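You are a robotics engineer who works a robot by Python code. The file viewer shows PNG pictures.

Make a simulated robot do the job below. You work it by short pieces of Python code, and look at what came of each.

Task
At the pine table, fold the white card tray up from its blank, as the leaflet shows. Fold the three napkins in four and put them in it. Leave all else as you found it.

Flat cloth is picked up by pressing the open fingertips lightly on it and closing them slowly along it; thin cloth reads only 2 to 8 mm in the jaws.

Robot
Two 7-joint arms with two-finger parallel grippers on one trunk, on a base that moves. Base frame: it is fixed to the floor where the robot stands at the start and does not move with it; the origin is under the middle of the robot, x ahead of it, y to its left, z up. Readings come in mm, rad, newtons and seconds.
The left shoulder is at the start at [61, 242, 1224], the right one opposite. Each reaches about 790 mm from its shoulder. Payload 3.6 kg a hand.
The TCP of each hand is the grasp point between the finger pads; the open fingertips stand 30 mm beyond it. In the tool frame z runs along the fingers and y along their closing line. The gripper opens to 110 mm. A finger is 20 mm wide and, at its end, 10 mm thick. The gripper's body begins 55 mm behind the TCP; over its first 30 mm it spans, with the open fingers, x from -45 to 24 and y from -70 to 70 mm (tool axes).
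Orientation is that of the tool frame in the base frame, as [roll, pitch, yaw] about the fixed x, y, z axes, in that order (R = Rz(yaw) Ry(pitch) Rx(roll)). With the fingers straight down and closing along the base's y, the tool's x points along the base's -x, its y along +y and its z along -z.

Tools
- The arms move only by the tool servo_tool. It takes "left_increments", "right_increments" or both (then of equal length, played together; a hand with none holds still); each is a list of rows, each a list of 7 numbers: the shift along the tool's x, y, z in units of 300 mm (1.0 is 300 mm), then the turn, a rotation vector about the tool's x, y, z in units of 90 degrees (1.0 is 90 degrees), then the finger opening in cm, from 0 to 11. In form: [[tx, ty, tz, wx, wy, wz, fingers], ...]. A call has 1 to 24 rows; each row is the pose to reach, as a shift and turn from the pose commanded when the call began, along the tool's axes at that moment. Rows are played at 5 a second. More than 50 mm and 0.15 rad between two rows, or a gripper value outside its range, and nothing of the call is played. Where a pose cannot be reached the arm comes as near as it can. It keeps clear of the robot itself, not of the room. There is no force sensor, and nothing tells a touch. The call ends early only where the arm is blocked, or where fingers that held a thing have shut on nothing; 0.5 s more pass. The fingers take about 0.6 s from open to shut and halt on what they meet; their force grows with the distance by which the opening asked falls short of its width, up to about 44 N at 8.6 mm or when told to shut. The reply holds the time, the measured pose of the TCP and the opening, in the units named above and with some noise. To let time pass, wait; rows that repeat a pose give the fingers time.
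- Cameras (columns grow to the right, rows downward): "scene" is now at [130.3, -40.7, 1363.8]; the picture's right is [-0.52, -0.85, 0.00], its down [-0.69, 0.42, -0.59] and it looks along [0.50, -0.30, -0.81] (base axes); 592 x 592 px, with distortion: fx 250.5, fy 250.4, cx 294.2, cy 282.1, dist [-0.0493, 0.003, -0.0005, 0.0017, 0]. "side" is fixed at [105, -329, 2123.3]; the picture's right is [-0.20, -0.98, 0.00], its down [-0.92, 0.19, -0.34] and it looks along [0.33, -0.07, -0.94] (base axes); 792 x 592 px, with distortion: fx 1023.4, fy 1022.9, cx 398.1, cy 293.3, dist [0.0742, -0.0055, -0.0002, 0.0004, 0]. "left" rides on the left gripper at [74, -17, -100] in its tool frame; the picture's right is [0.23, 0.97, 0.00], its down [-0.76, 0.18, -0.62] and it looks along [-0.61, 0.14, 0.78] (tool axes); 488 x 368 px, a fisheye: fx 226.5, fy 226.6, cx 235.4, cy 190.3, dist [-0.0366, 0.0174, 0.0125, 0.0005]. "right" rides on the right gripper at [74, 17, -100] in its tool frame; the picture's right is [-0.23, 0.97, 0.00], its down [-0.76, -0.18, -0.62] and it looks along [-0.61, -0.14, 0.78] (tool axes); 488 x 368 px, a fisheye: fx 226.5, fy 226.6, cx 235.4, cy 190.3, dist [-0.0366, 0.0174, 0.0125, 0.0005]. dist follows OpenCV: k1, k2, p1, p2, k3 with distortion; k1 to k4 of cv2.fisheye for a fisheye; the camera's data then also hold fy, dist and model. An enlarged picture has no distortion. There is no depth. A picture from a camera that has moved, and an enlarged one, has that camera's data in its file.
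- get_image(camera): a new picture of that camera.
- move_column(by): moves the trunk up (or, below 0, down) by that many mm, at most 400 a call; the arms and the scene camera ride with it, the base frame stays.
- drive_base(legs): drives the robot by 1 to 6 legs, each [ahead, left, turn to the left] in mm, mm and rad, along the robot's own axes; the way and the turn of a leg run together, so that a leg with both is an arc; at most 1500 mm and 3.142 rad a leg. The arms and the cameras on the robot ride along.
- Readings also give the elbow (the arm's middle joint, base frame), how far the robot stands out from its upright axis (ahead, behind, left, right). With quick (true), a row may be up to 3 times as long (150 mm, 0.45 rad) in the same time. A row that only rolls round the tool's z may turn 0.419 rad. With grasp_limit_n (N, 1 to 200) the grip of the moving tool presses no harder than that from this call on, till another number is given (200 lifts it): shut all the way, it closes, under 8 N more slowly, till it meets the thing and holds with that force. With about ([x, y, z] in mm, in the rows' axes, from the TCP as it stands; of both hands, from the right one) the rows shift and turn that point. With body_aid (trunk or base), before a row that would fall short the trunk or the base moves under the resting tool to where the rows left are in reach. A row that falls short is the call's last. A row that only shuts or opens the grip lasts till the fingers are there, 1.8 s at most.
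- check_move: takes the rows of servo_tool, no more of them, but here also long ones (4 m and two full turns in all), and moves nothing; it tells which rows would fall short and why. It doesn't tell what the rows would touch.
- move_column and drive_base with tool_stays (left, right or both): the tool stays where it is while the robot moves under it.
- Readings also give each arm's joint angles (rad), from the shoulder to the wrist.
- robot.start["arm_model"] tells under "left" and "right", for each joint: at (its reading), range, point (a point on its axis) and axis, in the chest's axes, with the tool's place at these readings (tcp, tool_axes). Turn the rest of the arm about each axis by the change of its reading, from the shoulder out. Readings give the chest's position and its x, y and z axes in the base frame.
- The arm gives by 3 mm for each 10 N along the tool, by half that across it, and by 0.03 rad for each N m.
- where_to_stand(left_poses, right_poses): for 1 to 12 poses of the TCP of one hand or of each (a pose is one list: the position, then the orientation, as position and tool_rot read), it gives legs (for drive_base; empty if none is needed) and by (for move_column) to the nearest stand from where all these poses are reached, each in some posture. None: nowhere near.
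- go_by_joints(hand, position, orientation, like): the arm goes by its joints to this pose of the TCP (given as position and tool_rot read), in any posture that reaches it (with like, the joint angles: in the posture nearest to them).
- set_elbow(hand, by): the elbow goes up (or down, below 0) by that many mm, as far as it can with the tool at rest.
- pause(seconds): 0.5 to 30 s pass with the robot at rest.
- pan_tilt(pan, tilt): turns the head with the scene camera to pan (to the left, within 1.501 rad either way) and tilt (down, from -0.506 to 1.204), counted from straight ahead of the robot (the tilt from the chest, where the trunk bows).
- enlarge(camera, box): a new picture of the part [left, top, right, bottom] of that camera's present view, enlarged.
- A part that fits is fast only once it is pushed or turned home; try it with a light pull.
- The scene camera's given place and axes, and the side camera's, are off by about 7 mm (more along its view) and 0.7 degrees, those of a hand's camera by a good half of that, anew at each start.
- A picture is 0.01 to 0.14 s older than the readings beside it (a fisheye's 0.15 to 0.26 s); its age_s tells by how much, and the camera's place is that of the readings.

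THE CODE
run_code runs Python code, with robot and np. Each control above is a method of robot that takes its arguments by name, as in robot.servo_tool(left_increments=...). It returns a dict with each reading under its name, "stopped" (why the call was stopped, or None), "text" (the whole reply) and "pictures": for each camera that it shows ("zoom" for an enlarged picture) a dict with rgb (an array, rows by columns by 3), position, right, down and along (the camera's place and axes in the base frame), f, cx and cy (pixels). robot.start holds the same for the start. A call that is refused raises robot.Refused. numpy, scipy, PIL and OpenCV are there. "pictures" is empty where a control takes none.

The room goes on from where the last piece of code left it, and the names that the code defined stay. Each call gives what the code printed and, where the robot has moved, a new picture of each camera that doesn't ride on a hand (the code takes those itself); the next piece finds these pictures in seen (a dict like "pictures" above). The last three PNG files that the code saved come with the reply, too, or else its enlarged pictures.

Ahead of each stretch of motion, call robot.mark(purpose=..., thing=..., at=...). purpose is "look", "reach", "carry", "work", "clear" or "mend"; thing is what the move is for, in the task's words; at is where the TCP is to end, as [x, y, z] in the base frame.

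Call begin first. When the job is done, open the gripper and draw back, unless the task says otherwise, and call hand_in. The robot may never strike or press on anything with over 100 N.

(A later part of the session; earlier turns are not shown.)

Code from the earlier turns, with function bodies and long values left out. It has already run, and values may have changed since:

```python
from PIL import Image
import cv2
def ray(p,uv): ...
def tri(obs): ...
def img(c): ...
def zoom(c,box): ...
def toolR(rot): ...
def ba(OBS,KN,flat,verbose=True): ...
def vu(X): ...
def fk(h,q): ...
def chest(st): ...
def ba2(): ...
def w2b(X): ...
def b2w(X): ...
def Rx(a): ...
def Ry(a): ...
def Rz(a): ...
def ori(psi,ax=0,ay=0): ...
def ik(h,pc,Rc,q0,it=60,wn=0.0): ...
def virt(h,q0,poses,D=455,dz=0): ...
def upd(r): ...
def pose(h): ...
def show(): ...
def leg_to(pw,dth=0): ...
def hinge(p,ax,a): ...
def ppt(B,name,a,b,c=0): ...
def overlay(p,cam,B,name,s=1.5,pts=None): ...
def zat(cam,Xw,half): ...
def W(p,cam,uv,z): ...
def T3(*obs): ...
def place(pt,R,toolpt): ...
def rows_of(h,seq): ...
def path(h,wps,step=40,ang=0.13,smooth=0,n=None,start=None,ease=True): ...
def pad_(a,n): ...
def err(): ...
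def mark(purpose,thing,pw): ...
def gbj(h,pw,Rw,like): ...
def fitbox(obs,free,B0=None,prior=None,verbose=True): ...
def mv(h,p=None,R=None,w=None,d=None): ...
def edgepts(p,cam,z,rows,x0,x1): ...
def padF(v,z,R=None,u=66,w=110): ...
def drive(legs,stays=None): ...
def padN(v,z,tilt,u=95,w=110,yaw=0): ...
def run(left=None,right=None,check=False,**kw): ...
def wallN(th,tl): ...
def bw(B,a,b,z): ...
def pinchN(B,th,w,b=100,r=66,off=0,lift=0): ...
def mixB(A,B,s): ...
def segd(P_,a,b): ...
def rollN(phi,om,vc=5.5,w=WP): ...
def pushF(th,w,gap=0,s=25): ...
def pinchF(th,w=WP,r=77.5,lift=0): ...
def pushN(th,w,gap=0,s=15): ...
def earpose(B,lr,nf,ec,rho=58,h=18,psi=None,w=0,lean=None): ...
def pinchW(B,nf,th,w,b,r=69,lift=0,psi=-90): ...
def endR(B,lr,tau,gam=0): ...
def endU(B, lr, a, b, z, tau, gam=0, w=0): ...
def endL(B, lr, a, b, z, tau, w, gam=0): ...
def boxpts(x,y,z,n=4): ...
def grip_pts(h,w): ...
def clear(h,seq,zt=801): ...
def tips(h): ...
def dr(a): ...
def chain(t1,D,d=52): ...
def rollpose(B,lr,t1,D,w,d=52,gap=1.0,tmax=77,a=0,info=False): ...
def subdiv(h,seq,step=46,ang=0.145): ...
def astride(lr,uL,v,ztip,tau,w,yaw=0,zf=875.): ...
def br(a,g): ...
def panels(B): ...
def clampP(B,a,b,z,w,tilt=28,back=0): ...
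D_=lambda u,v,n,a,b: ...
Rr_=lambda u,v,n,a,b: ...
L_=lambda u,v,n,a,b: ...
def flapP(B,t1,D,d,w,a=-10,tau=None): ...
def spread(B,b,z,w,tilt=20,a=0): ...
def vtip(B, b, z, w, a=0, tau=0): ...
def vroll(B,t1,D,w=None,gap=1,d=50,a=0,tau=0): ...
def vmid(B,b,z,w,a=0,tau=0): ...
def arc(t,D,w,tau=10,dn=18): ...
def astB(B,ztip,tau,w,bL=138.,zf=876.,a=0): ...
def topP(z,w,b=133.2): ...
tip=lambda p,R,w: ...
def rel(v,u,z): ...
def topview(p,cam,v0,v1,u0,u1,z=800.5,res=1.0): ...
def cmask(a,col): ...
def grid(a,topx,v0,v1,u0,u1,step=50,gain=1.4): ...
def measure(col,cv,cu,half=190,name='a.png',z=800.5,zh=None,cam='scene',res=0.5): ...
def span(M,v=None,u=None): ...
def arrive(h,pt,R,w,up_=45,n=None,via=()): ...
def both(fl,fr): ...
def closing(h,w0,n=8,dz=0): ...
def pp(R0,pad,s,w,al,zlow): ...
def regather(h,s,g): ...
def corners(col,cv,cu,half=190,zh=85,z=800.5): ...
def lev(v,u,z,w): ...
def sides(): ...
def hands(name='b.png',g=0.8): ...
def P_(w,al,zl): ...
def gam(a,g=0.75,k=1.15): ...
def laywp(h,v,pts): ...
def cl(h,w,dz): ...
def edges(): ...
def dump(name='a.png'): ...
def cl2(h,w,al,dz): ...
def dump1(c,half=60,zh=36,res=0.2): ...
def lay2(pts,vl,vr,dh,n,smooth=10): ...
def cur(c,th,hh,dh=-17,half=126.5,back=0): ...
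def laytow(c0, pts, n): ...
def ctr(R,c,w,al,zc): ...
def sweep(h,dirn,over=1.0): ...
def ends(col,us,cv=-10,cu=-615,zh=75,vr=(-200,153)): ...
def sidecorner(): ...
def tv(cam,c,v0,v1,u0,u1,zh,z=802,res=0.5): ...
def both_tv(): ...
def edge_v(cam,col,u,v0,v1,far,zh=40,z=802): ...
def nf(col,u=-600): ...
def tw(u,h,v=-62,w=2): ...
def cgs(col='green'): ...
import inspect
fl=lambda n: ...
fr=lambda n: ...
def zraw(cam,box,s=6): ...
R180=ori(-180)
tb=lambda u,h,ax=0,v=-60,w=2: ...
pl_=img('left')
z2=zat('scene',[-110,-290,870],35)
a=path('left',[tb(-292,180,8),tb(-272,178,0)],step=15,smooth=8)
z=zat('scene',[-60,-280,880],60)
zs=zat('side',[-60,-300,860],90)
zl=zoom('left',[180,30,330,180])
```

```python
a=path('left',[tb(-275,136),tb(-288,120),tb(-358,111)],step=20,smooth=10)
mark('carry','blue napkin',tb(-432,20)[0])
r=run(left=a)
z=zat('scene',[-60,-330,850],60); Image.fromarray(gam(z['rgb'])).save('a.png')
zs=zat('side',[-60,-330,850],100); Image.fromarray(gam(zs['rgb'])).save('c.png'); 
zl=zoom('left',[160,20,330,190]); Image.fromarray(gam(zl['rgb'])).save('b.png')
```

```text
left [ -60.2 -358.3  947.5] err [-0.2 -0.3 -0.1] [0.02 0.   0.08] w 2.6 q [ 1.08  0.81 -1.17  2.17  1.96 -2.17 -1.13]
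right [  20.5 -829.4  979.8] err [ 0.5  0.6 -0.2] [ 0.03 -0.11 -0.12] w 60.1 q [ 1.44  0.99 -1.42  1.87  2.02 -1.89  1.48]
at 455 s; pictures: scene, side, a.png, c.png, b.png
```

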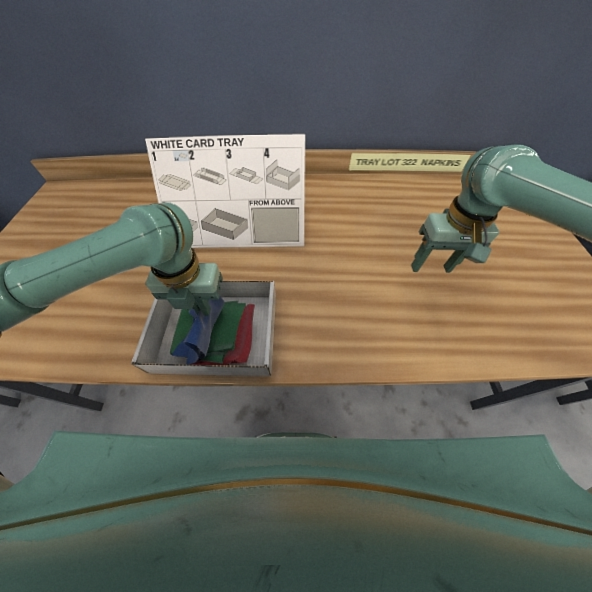

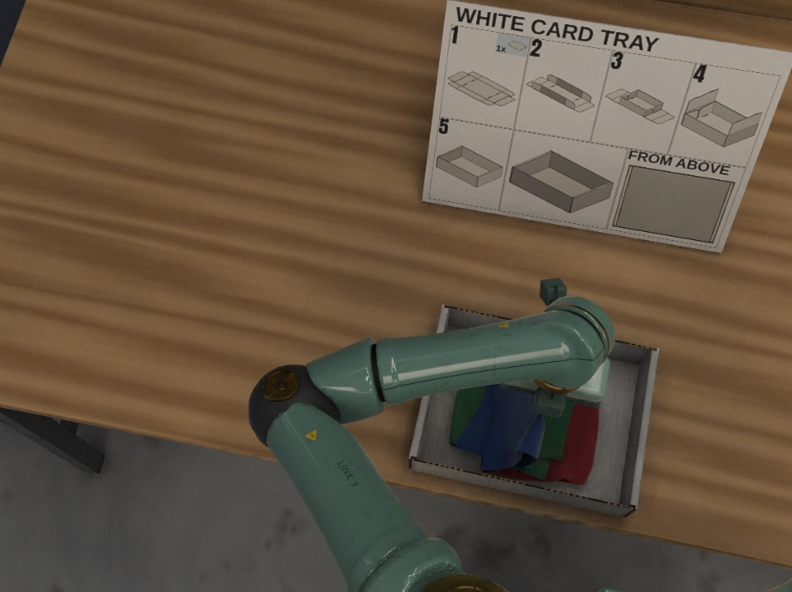

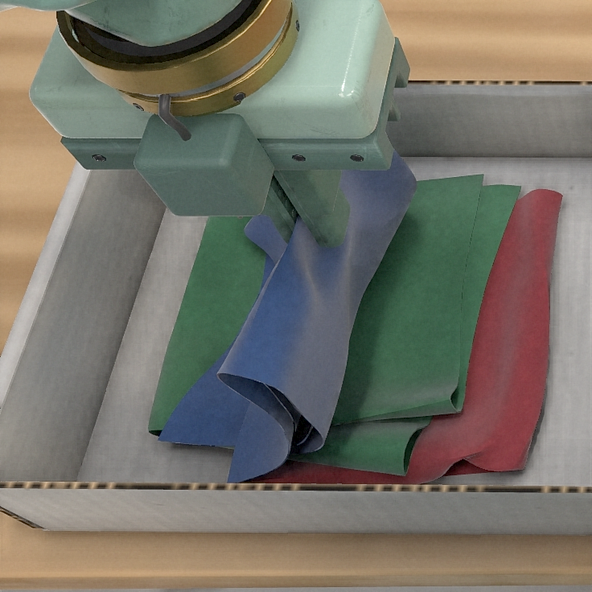

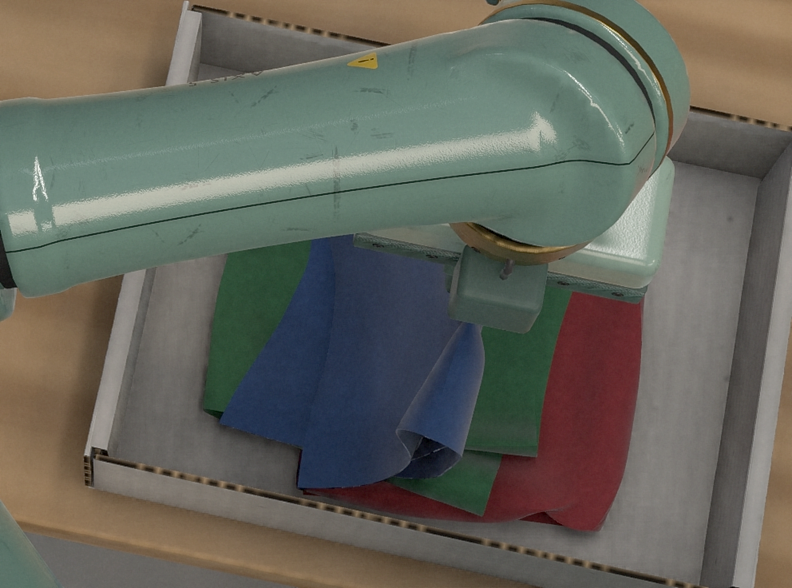

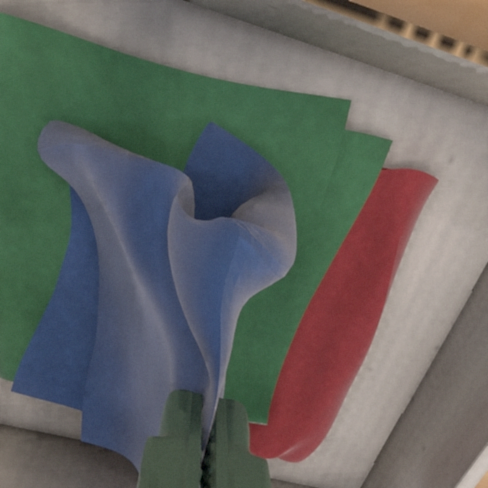

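```python
def onz(p,cam,uv,zz):
    return W(p,cam,uv,zz) if len(inspect.signature(W).parameters)==4 else None
for nm,uv in dict(farBL=(211,124),nearBL=(50,124),nearLow=(13,389),nearUp=(81,441),gcorner=(350,100)).items():
    try: print(nm,onz(zl,'left',uv,813))
    except Exception as e: print(e)
print('near low',T3((z,'scene',(160,441)),(zs,'side',(219,425))))
print('near up',T3((z,'scene',(228,483)),(zs,'side',(298,487))))
print('near BL',T3((z,'scene',(250,222)),(zl,'left',(50,124))))
```

```text
onz() missing 1 required positional argument: 'zz'
onz() missing 1 required positional argument: 'zz'
onz() missing 1 required positional argument: 'zz'
onz() missing 1 required positional argument: 'zz'
onz() missing 1 required positional argument: 'zz'
near low (array([-122.8, -265.4,  818.4]), [1.5, 1.5])
near up (array([-143.3, -303.9,  822.4]), [1.4, 1.4])
near BL (array([  -3.6, -280.1,  815. ]), [1.8, 1.8])
at 455 s; pictures: none, as the robot has not moved
```

```python
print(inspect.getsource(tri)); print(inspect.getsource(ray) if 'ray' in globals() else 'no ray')
def onz(p,uv,z):
    r_=ray(p,uv); 
    o,d=(r_ if isinstance(r_,tuple) else (np.array(p['position']),r_))
    o=np.ravel(o); d=np.ravel(d); return o+d*(z-o[2])/d[2]
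for nm,uv in dict(farBL=(211,124),nearBL=(50,124),nearLow=(13,389),nearUp=(81,441),gcorner=(350,100)).items(): print(nm,W(zl,'left',uv,813).round(1))
```

```text
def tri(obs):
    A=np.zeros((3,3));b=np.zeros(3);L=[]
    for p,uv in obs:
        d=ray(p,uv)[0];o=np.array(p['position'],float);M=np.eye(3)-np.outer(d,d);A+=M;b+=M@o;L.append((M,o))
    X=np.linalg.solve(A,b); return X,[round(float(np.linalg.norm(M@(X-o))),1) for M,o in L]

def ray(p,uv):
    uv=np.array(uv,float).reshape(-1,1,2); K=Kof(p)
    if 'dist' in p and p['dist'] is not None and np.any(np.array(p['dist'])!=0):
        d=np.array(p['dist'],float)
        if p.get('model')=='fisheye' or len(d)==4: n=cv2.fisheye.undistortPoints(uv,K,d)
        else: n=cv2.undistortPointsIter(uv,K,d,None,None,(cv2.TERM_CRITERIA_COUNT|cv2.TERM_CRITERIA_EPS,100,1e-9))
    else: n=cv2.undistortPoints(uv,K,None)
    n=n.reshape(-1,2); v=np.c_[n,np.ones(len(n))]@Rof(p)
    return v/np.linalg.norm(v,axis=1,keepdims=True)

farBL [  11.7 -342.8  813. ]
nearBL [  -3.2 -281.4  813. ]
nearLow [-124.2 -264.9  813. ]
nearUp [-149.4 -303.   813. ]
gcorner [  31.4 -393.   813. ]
at 455 s; pictures: none, as the robot has not moved
```

```python
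a=path('left',[tb(-338,174),tb(-263,178),tb(-265,136),tb(-273,114),tb(-335,108)],step=24,smooth=12)
mark('mend','blue napkin',a[-1][0])
r=run(left=a)
z=zat('scene',[-60,-320,850],60); Image.fromarray(gam(z['rgb'])).save('a.png')
zs=zat('side',[-60,-330,850],100); Image.fromarray(gam(zs['rgb'])).save('c.png'); 
zl=zoom('left',[160,20,330,190]); Image.fromarray(gam(zl['rgb'])).save('b.png')
```

```text
left [ -60.3 -334.6  944.3] err [-0.3  0.4 -0.3] [0.02 0.   0.14] w 2.6 q [ 1.04  0.88 -1.13  2.18  1.94 -2.14 -1.21]
right [  20.6 -829.4  979.7] err [ 0.6  0.6 -0.3] [ 0.03 -0.   -0.12] w 60.1 q [ 1.44  0.99 -1.42  1.88  2.03 -1.89  1.48]
at 459 s; pictures: scene, side, a.png, c.png, b.png
```

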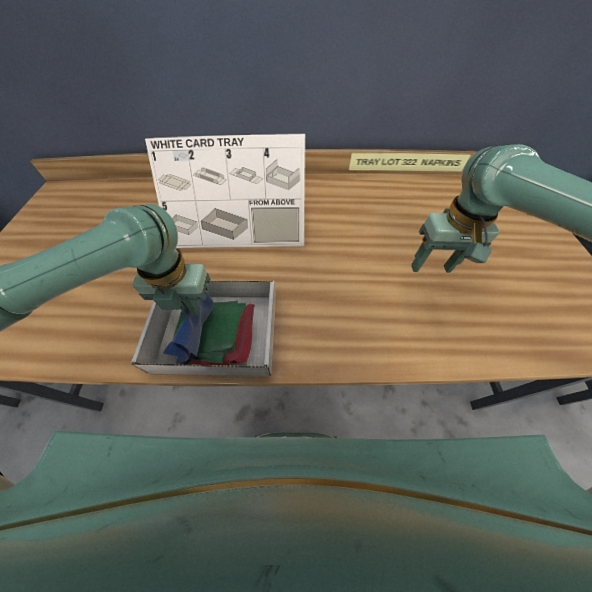

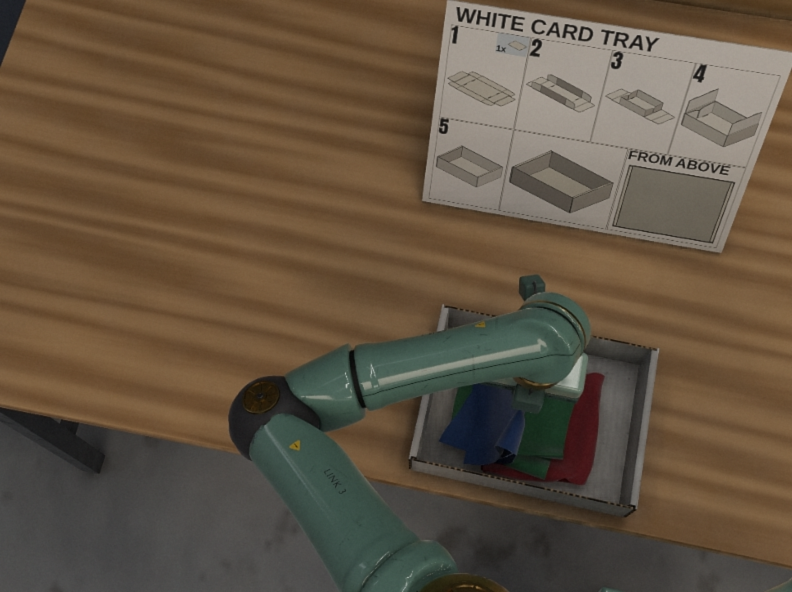

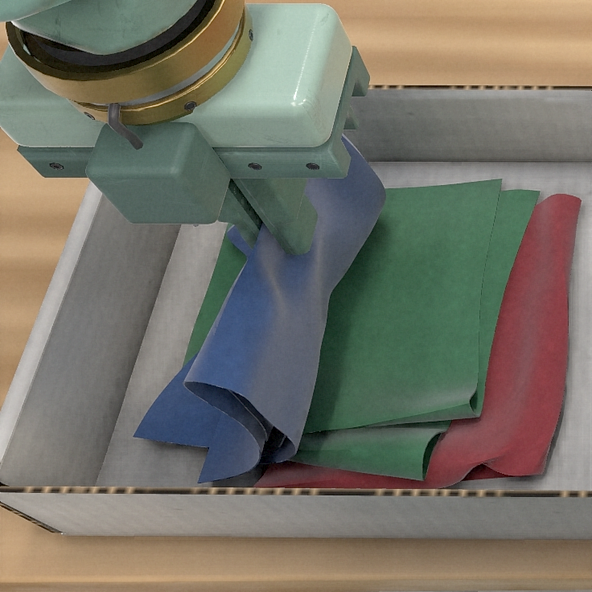

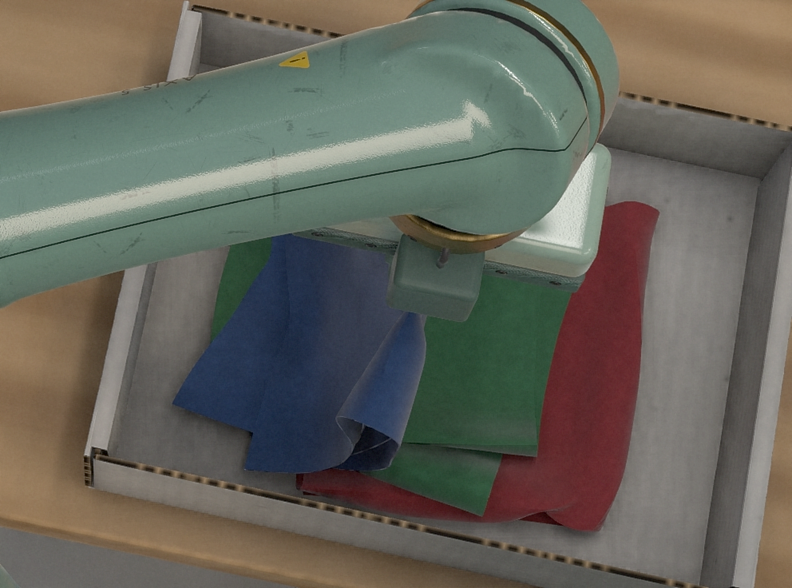

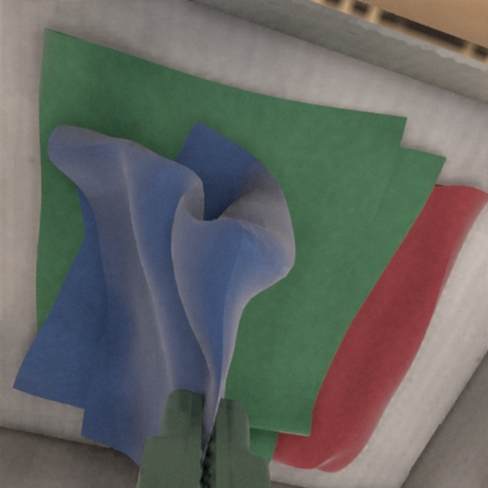

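```python
print('farBL',W(zl,'left',(198,124),813).round(1))
a=path('left',[tb(-368,92),tb(-414,42),tb(-430,22)],step=20,smooth=10)
mark('carry','blue napkin',a[-1][0])
r=run(left=a)
z=zat('scene',[-60,-360,830],60); Image.fromarray(gam(z['rgb'])).save('a.png')
zs=zat('side',[-60,-350,830],105); Image.fromarray(gam(zs['rgb'])).save('c.png'); 
hands()
```

```text
farBL [  10.7 -314.3  813. ]
left [ -59.9 -429.4  858. ] err [ 0.1  0.6 -0.6] [-0.09 -0.    0.14] w 2.6 q [ 0.9   0.55 -1.23  1.96  1.63 -2.08 -1.18]
right [  20.5 -829.2  979.8] err [ 0.5  0.8 -0.2] [ 0.03 -0.11 -0.12] w 60.1 q [ 1.44  0.99 -1.42  1.87  2.03 -1.89  1.48]
at 462 s; pictures: scene, side, a.png, c.png, b.png
```

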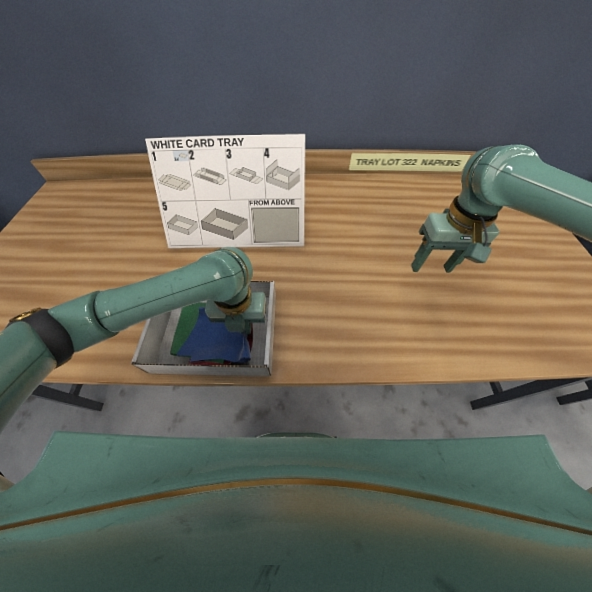

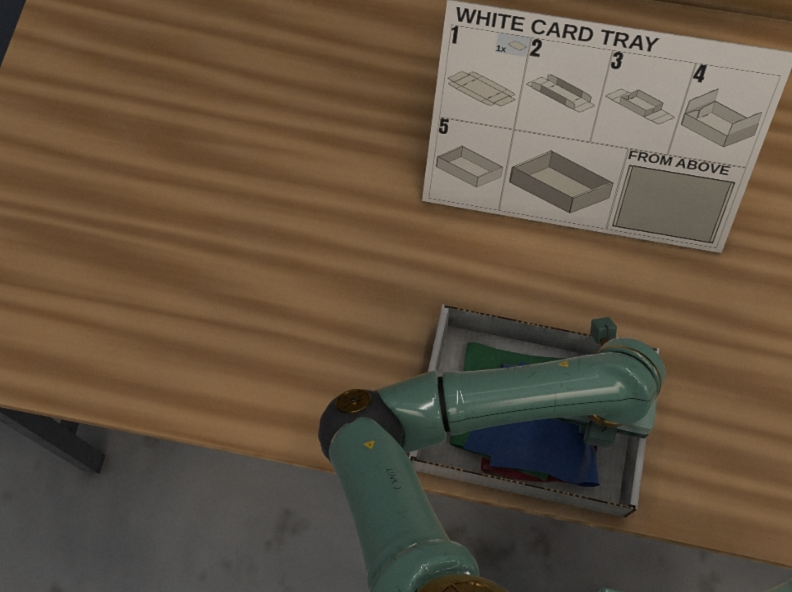

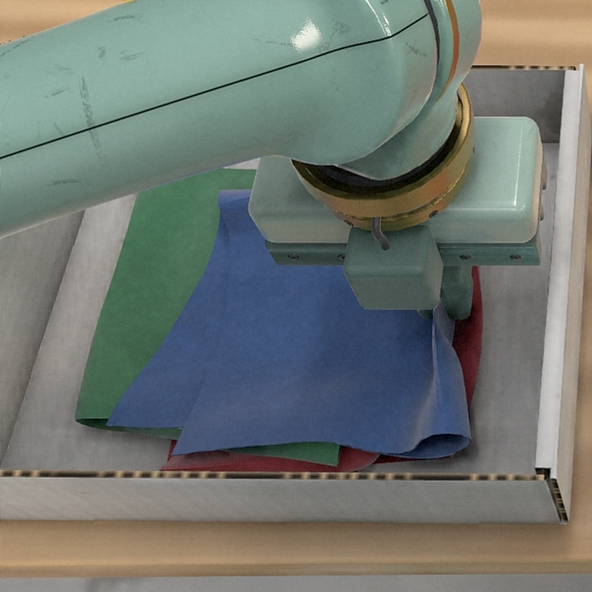

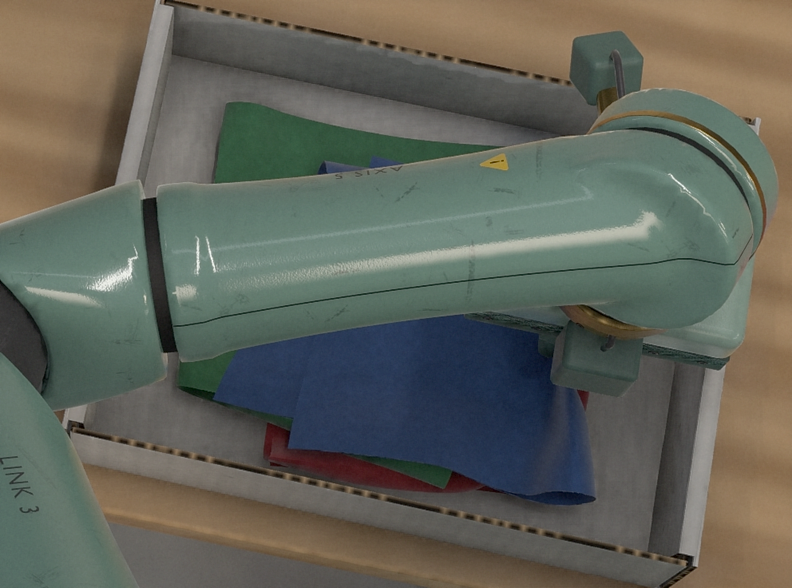

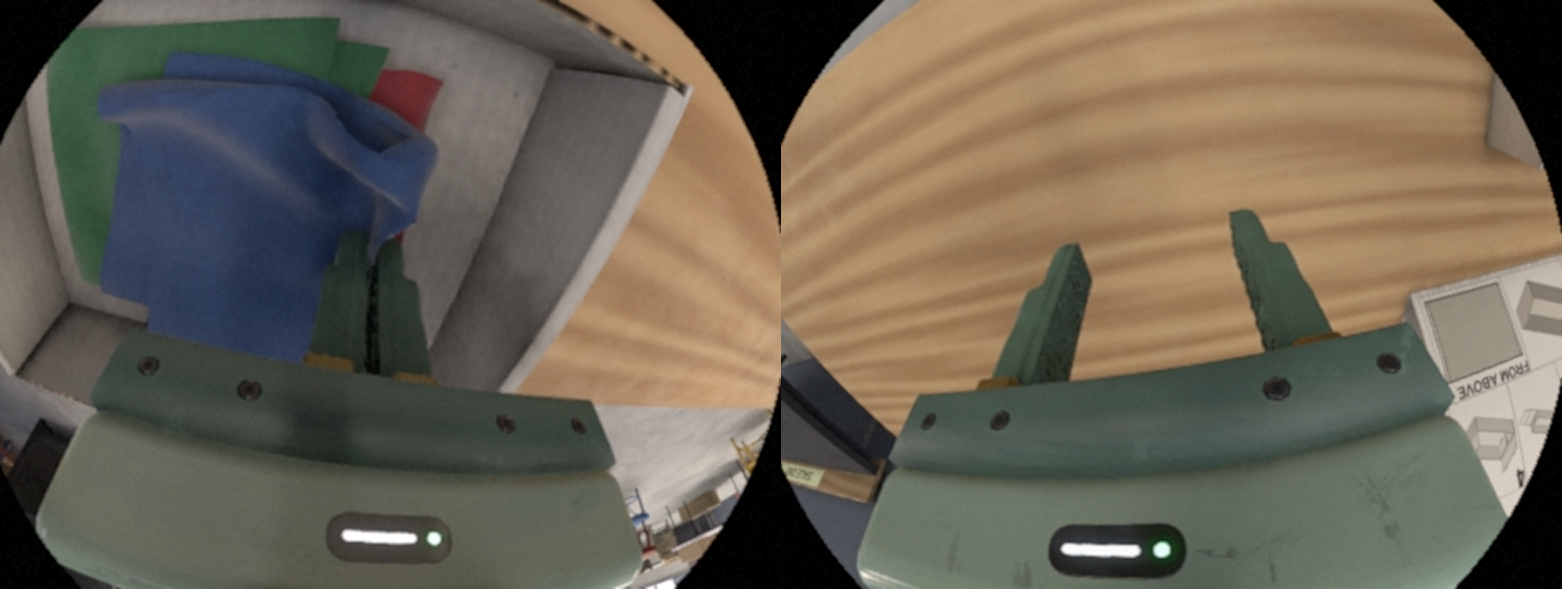

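```python
pl_=img('left')
print('near low',T3((z,'scene',(108,426)),(zs,'side',(214,399))))
print('near up',T3((z,'scene',(173,454)),(zs,'side',(289,447))))
print('top fold1 corner',T3((z,'scene',(218,190)),(zs,'side',(322,162))))
print('under fold1 corner',T3((pl_,'left',(168/1.6,55/1.6)),(zs,'side',(372,158))))
print('free apex',T3((z,'scene',(470,440)),(zs,'side',(595,496))))
zl=zoom('left',[40,10,300,240]); Image.fromarray(cv2.resize(gam(zl['rgb']),None,fx=1.6,fy=1.6,interpolation=cv2.INTER_CUBIC)).save('a.png')
z2=zat('scene',[-130,-370,820],38); Image.fromarray(gam(z2['rgb'])).save('b.png')
```

```text
near low (array([-121.1, -275.9,  818.3]), [0.8, 0.8])
near up (array([-137.3, -313.2,  827.7]), [1.2, 1.2])
top fold1 corner (array([  -3.1, -304.5,  830. ]), [1.0, 1.0])
under fold1 corner (array([   8.8, -327.3,  811.7]), [0.4, 0.4])
free apex (array([-134.9, -449.1,  842.9]), [0.1, 0.1])
at 462 s; pictures: a.png, b.png
```

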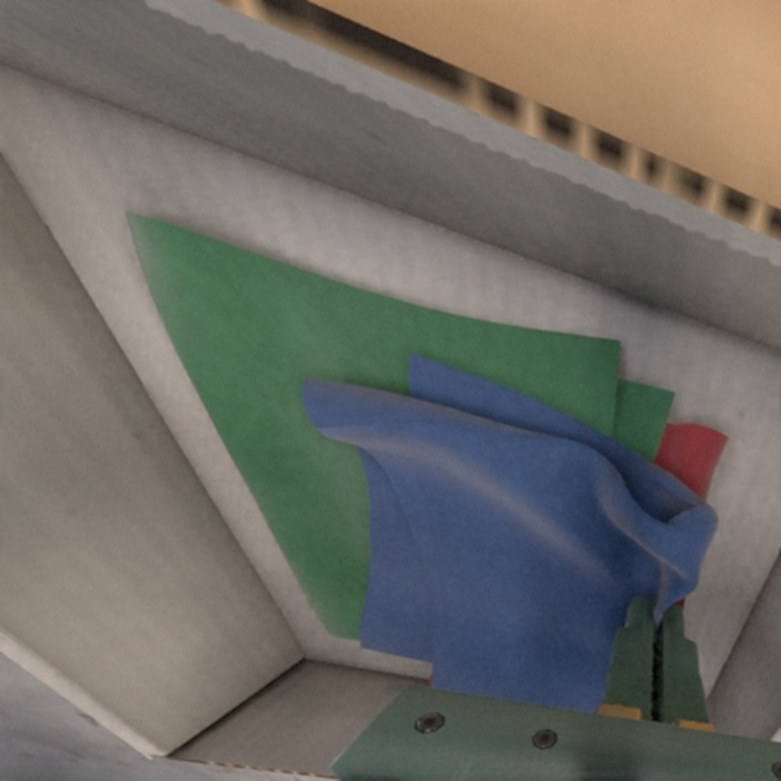

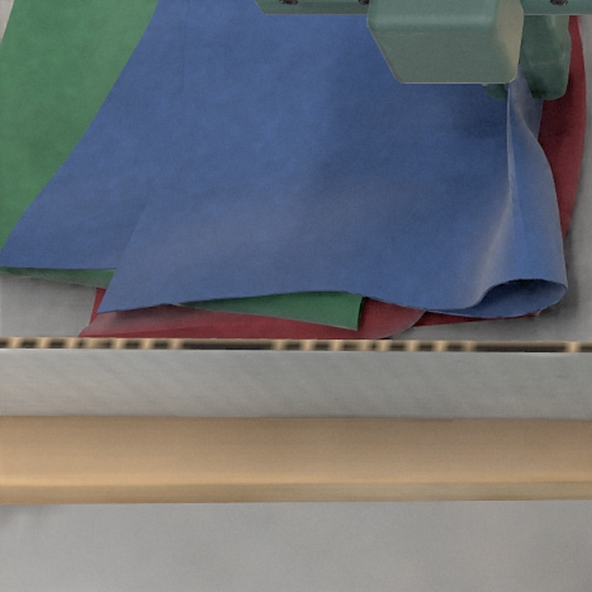

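```python
a=path('left',[tb(-388,98),tb(-385,170),tb(-425,236),tb(-560,238),tb(-662,172)],step=40,smooth=25); print(len(a))
mark('mend','blue napkin',a[-1][0])
r=run(left=a)
z=zat('scene',[-60,-665,870],70); Image.fromarray(gam(z['rgb'])).save('a.png')
zl=zoom('left',[180,30,330,180]); Image.fromarray(gam(zl['rgb'])).save('c.png'); hands()
```

```text
14
left [ -59.9 -661.8 1009.1] err [0.1 0.2 0.5] [0.02 0.11 0.08] w 2.6 q [ 1.44 -0.14 -1.4   1.5   2.08 -2.19 -0.77]
right [  20.5 -829.5  979.8] err [ 0.5  0.5 -0.2] [ 0.03 -0.11 -0.12] w 60.1 q [ 1.44  0.99 -1.42  1.87  2.02 -1.89  1.48]
at 466 s; pictures: scene, side, a.png, c.png, b.png
```

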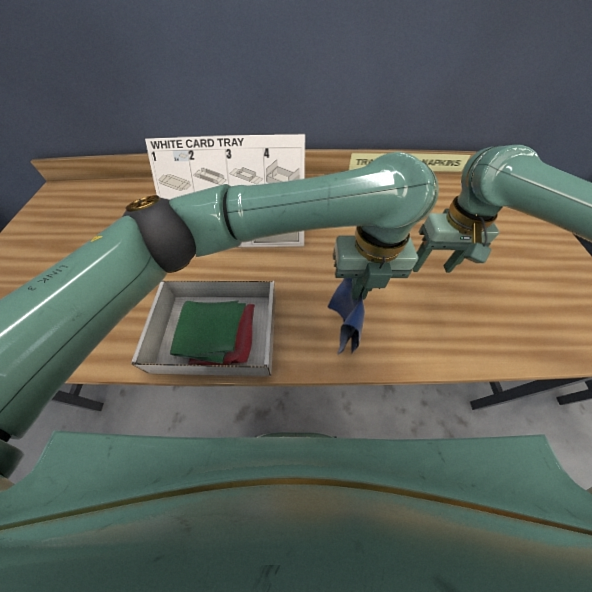

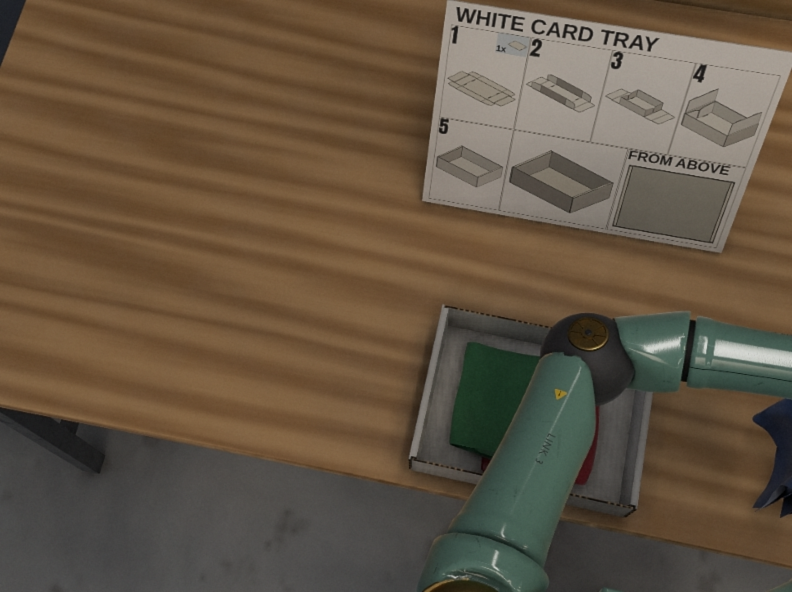

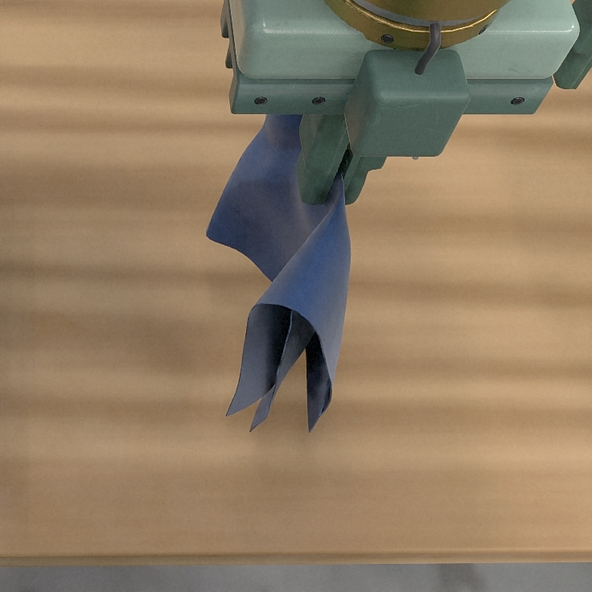

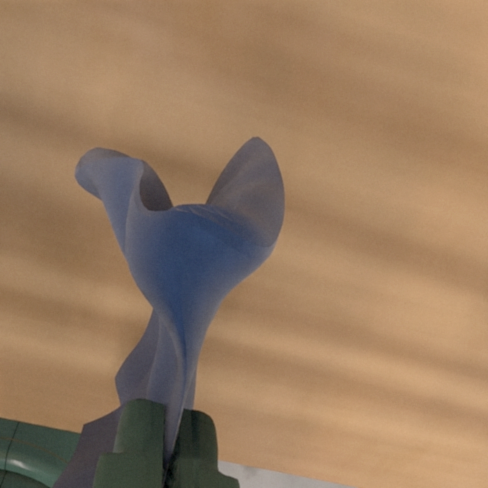

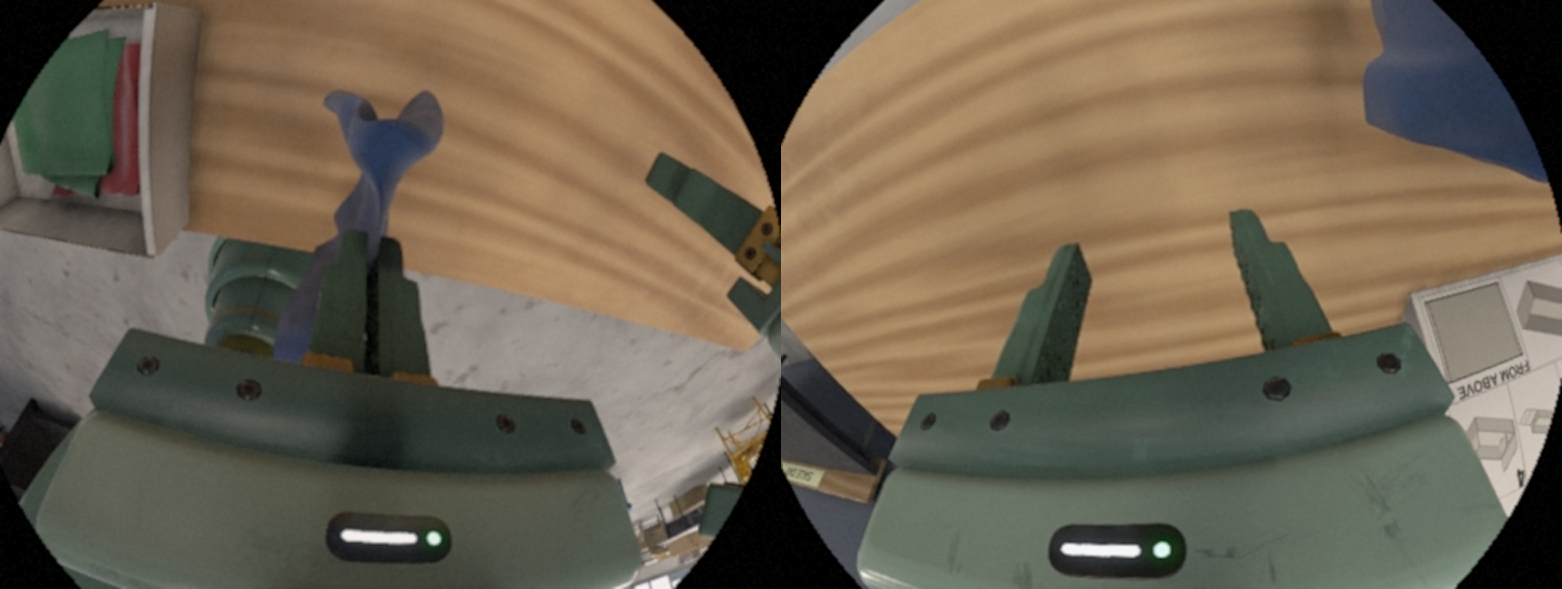

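```python
tH=lambda u,H,v=-60,w=2: tip([v,u,804+H],R180,w)
a=path('left',[tH(-666,150),tH(-702,119),tH(-702,110),tH(-678,99)],step=16,smooth=4); print(len(a))
mark('mend','blue napkin',tH(-675,2)[0])
r=run(left=a)
z=zat('scene',[-60,-675,840],60); Image.fromarray(gam(z['rgb'])).save('a.png')
zl=zoom('left',[150,20,350,220]); Image.fromarray(gam(zl['rgb'])).save('c.png'); hands()
```

```text
8
left [ -60.4 -677.1  933.2] err [-0.4  0.9  0.2] [-0.21  0.11  0.02] w 2.6 q [ 1.24 -0.19 -1.42  1.38  1.82 -2.1  -0.91]
right [  20.6 -829.3  979.8] err [ 0.6  0.7 -0.2] [ 0.03 -0.   -0.12] w 60.1 q [ 1.44  0.99 -1.42  1.87  2.03 -1.89  1.48]
at 469 s; pictures: scene, side, a.png, c.png, b.png
```

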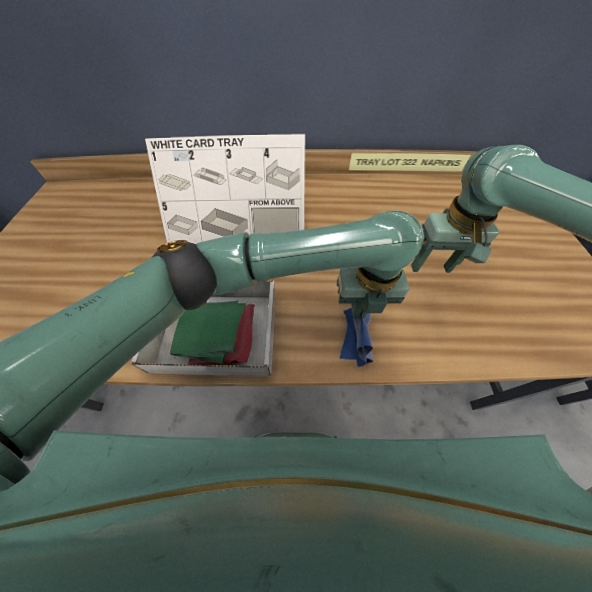

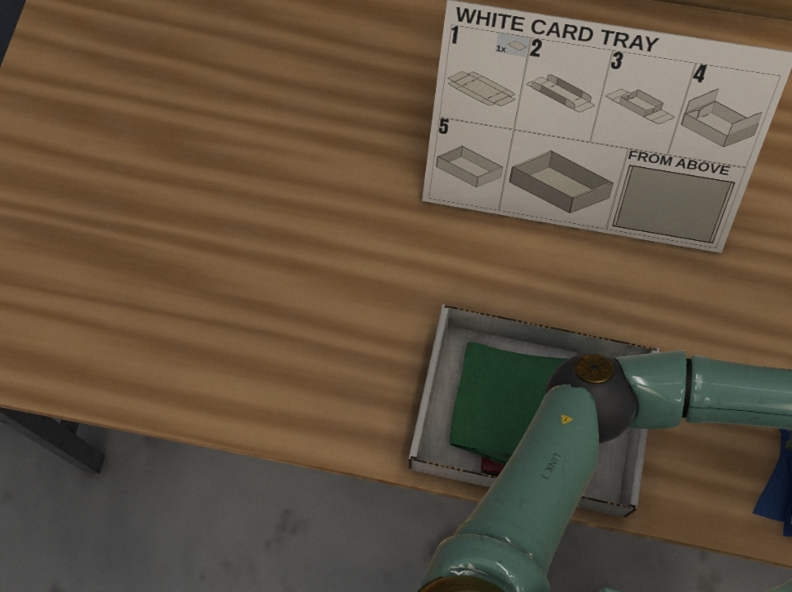

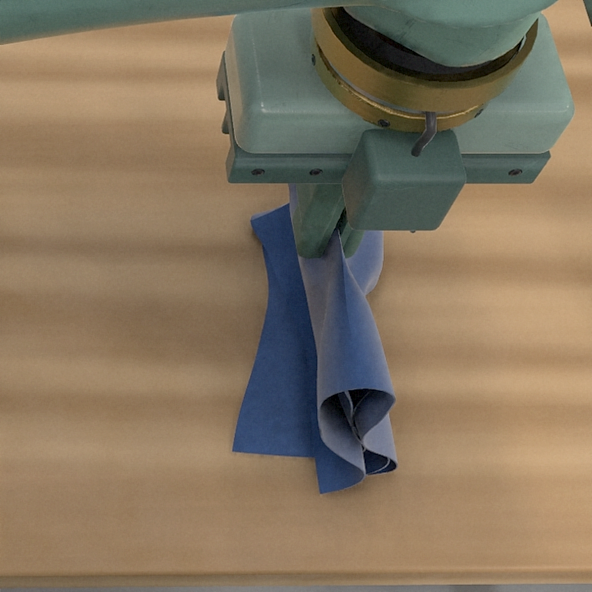

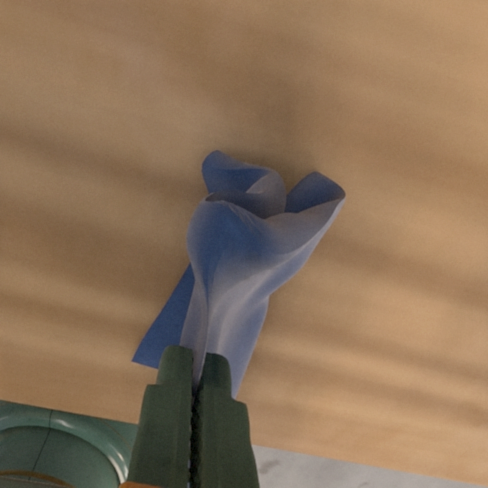

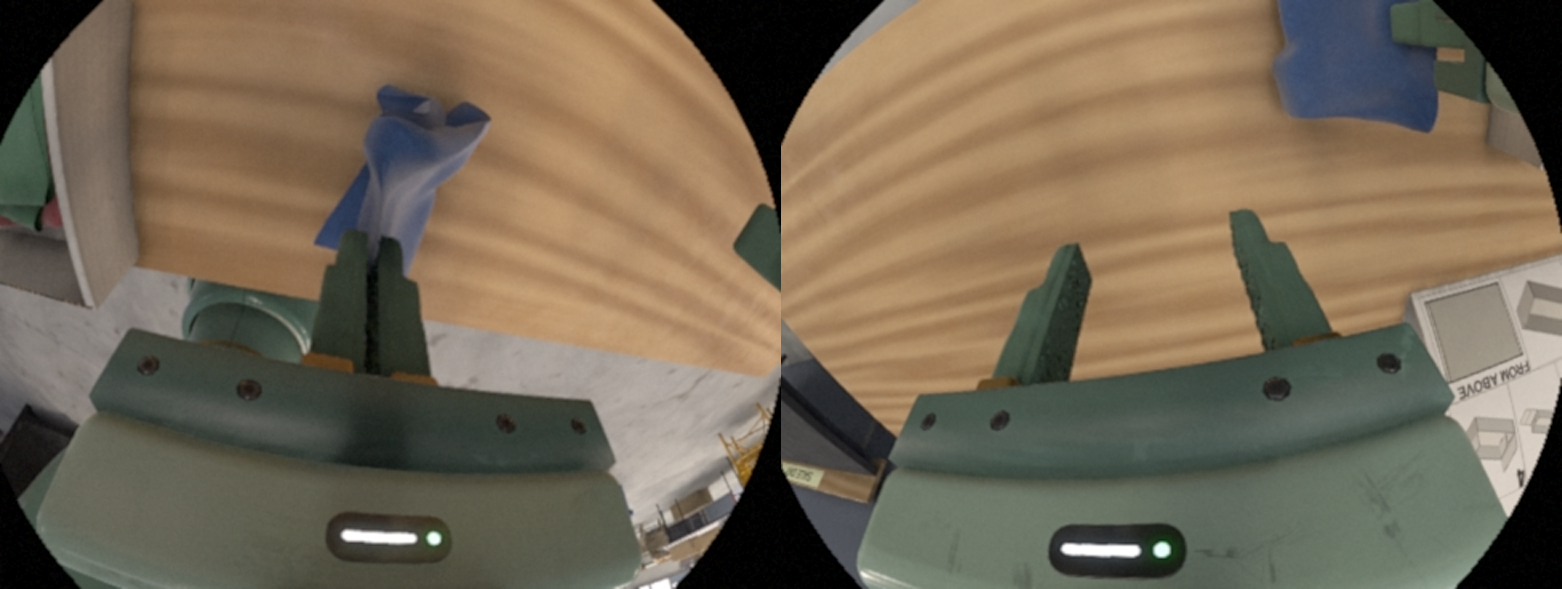

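```python
a=path('left',[tH(-690,130),tH(-716,138)],step=18,smooth=8)
r=run(left=a)
z=zat('scene',[-70,-705,850],45); Image.fromarray(gam(z['rgb'])).save('a.png')
zl=zoom('left',[170,30,330,190]); Image.fromarray(gam(zl['rgb'])).save('c.png'); hands(); pr_=img('right')
```

```text
left [ -60.  -715.9  972. ] err [-0.   0.1  0. ] [-0.03  0.11  0.02] w 2.6 q [ 1.34 -0.33 -1.4   1.23  1.9  -2.13 -0.9 ]
right [  20.5 -829.6  979.7] err [ 0.5  0.4 -0.3] [ 0.03 -0.   -0.12] w 60.1 q [ 1.44  0.99 -1.42  1.87  2.02 -1.89  1.48]
at 472 s; pictures: scene, side, a.png, c.png, b.png
```

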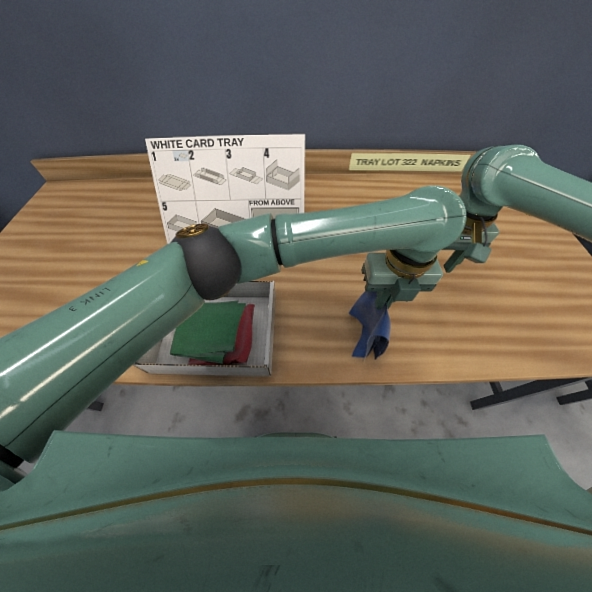

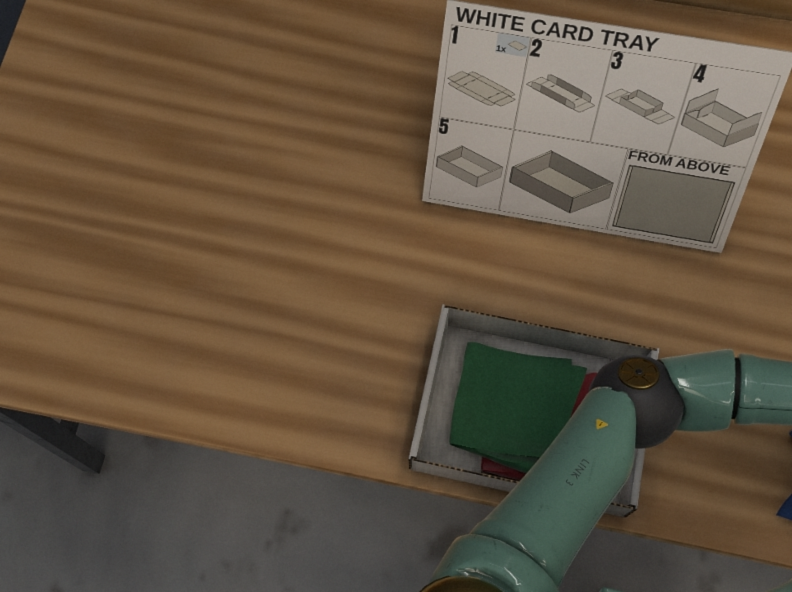

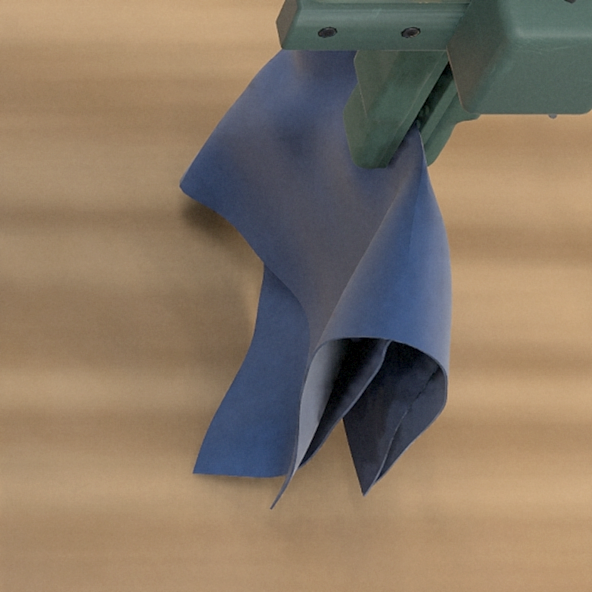

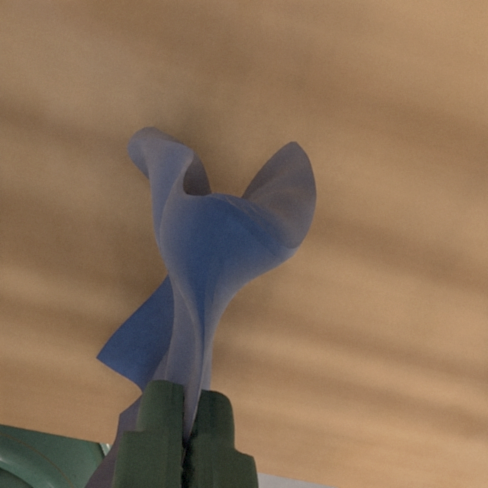

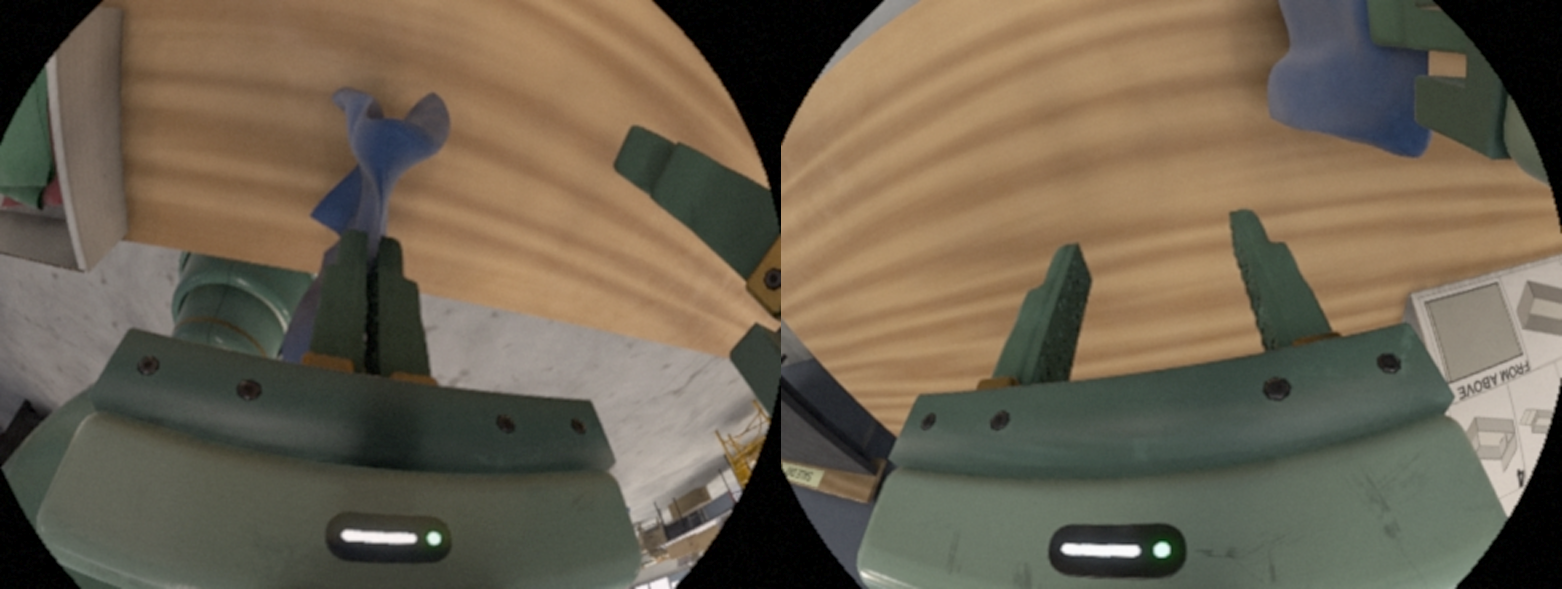

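```python
a=path('left',[tH(-714,116),tH(-700,111),tH(-640,108)],step=16,smooth=5); print(len(a))
r=run(left=a)
z=zat('scene',[-70,-650,840],50); Image.fromarray(gam(z['rgb'])).save('a.png')
zl=zoom('left',[160,20,340,200]); Image.fromarray(gam(zl['rgb'])).save('c.png'); hands(); pr_=img('right')
```

```text
7
left [ -60.3 -638.9  941.9] err [-0.3  1.1 -0.1] [-0.09  0.11  0.02] w 2.6 q [ 1.26 -0.07 -1.42  1.55  1.88 -2.13 -0.85]
right [  20.5 -829.4  979.8] err [ 0.5  0.6 -0.2] [ 0.03 -0.   -0.12] w 60.1 q [ 1.44  0.99 -1.42  1.87  2.03 -1.89  1.48]
at 475 s; pictures: scene, side, a.png, c.png, b.png
```

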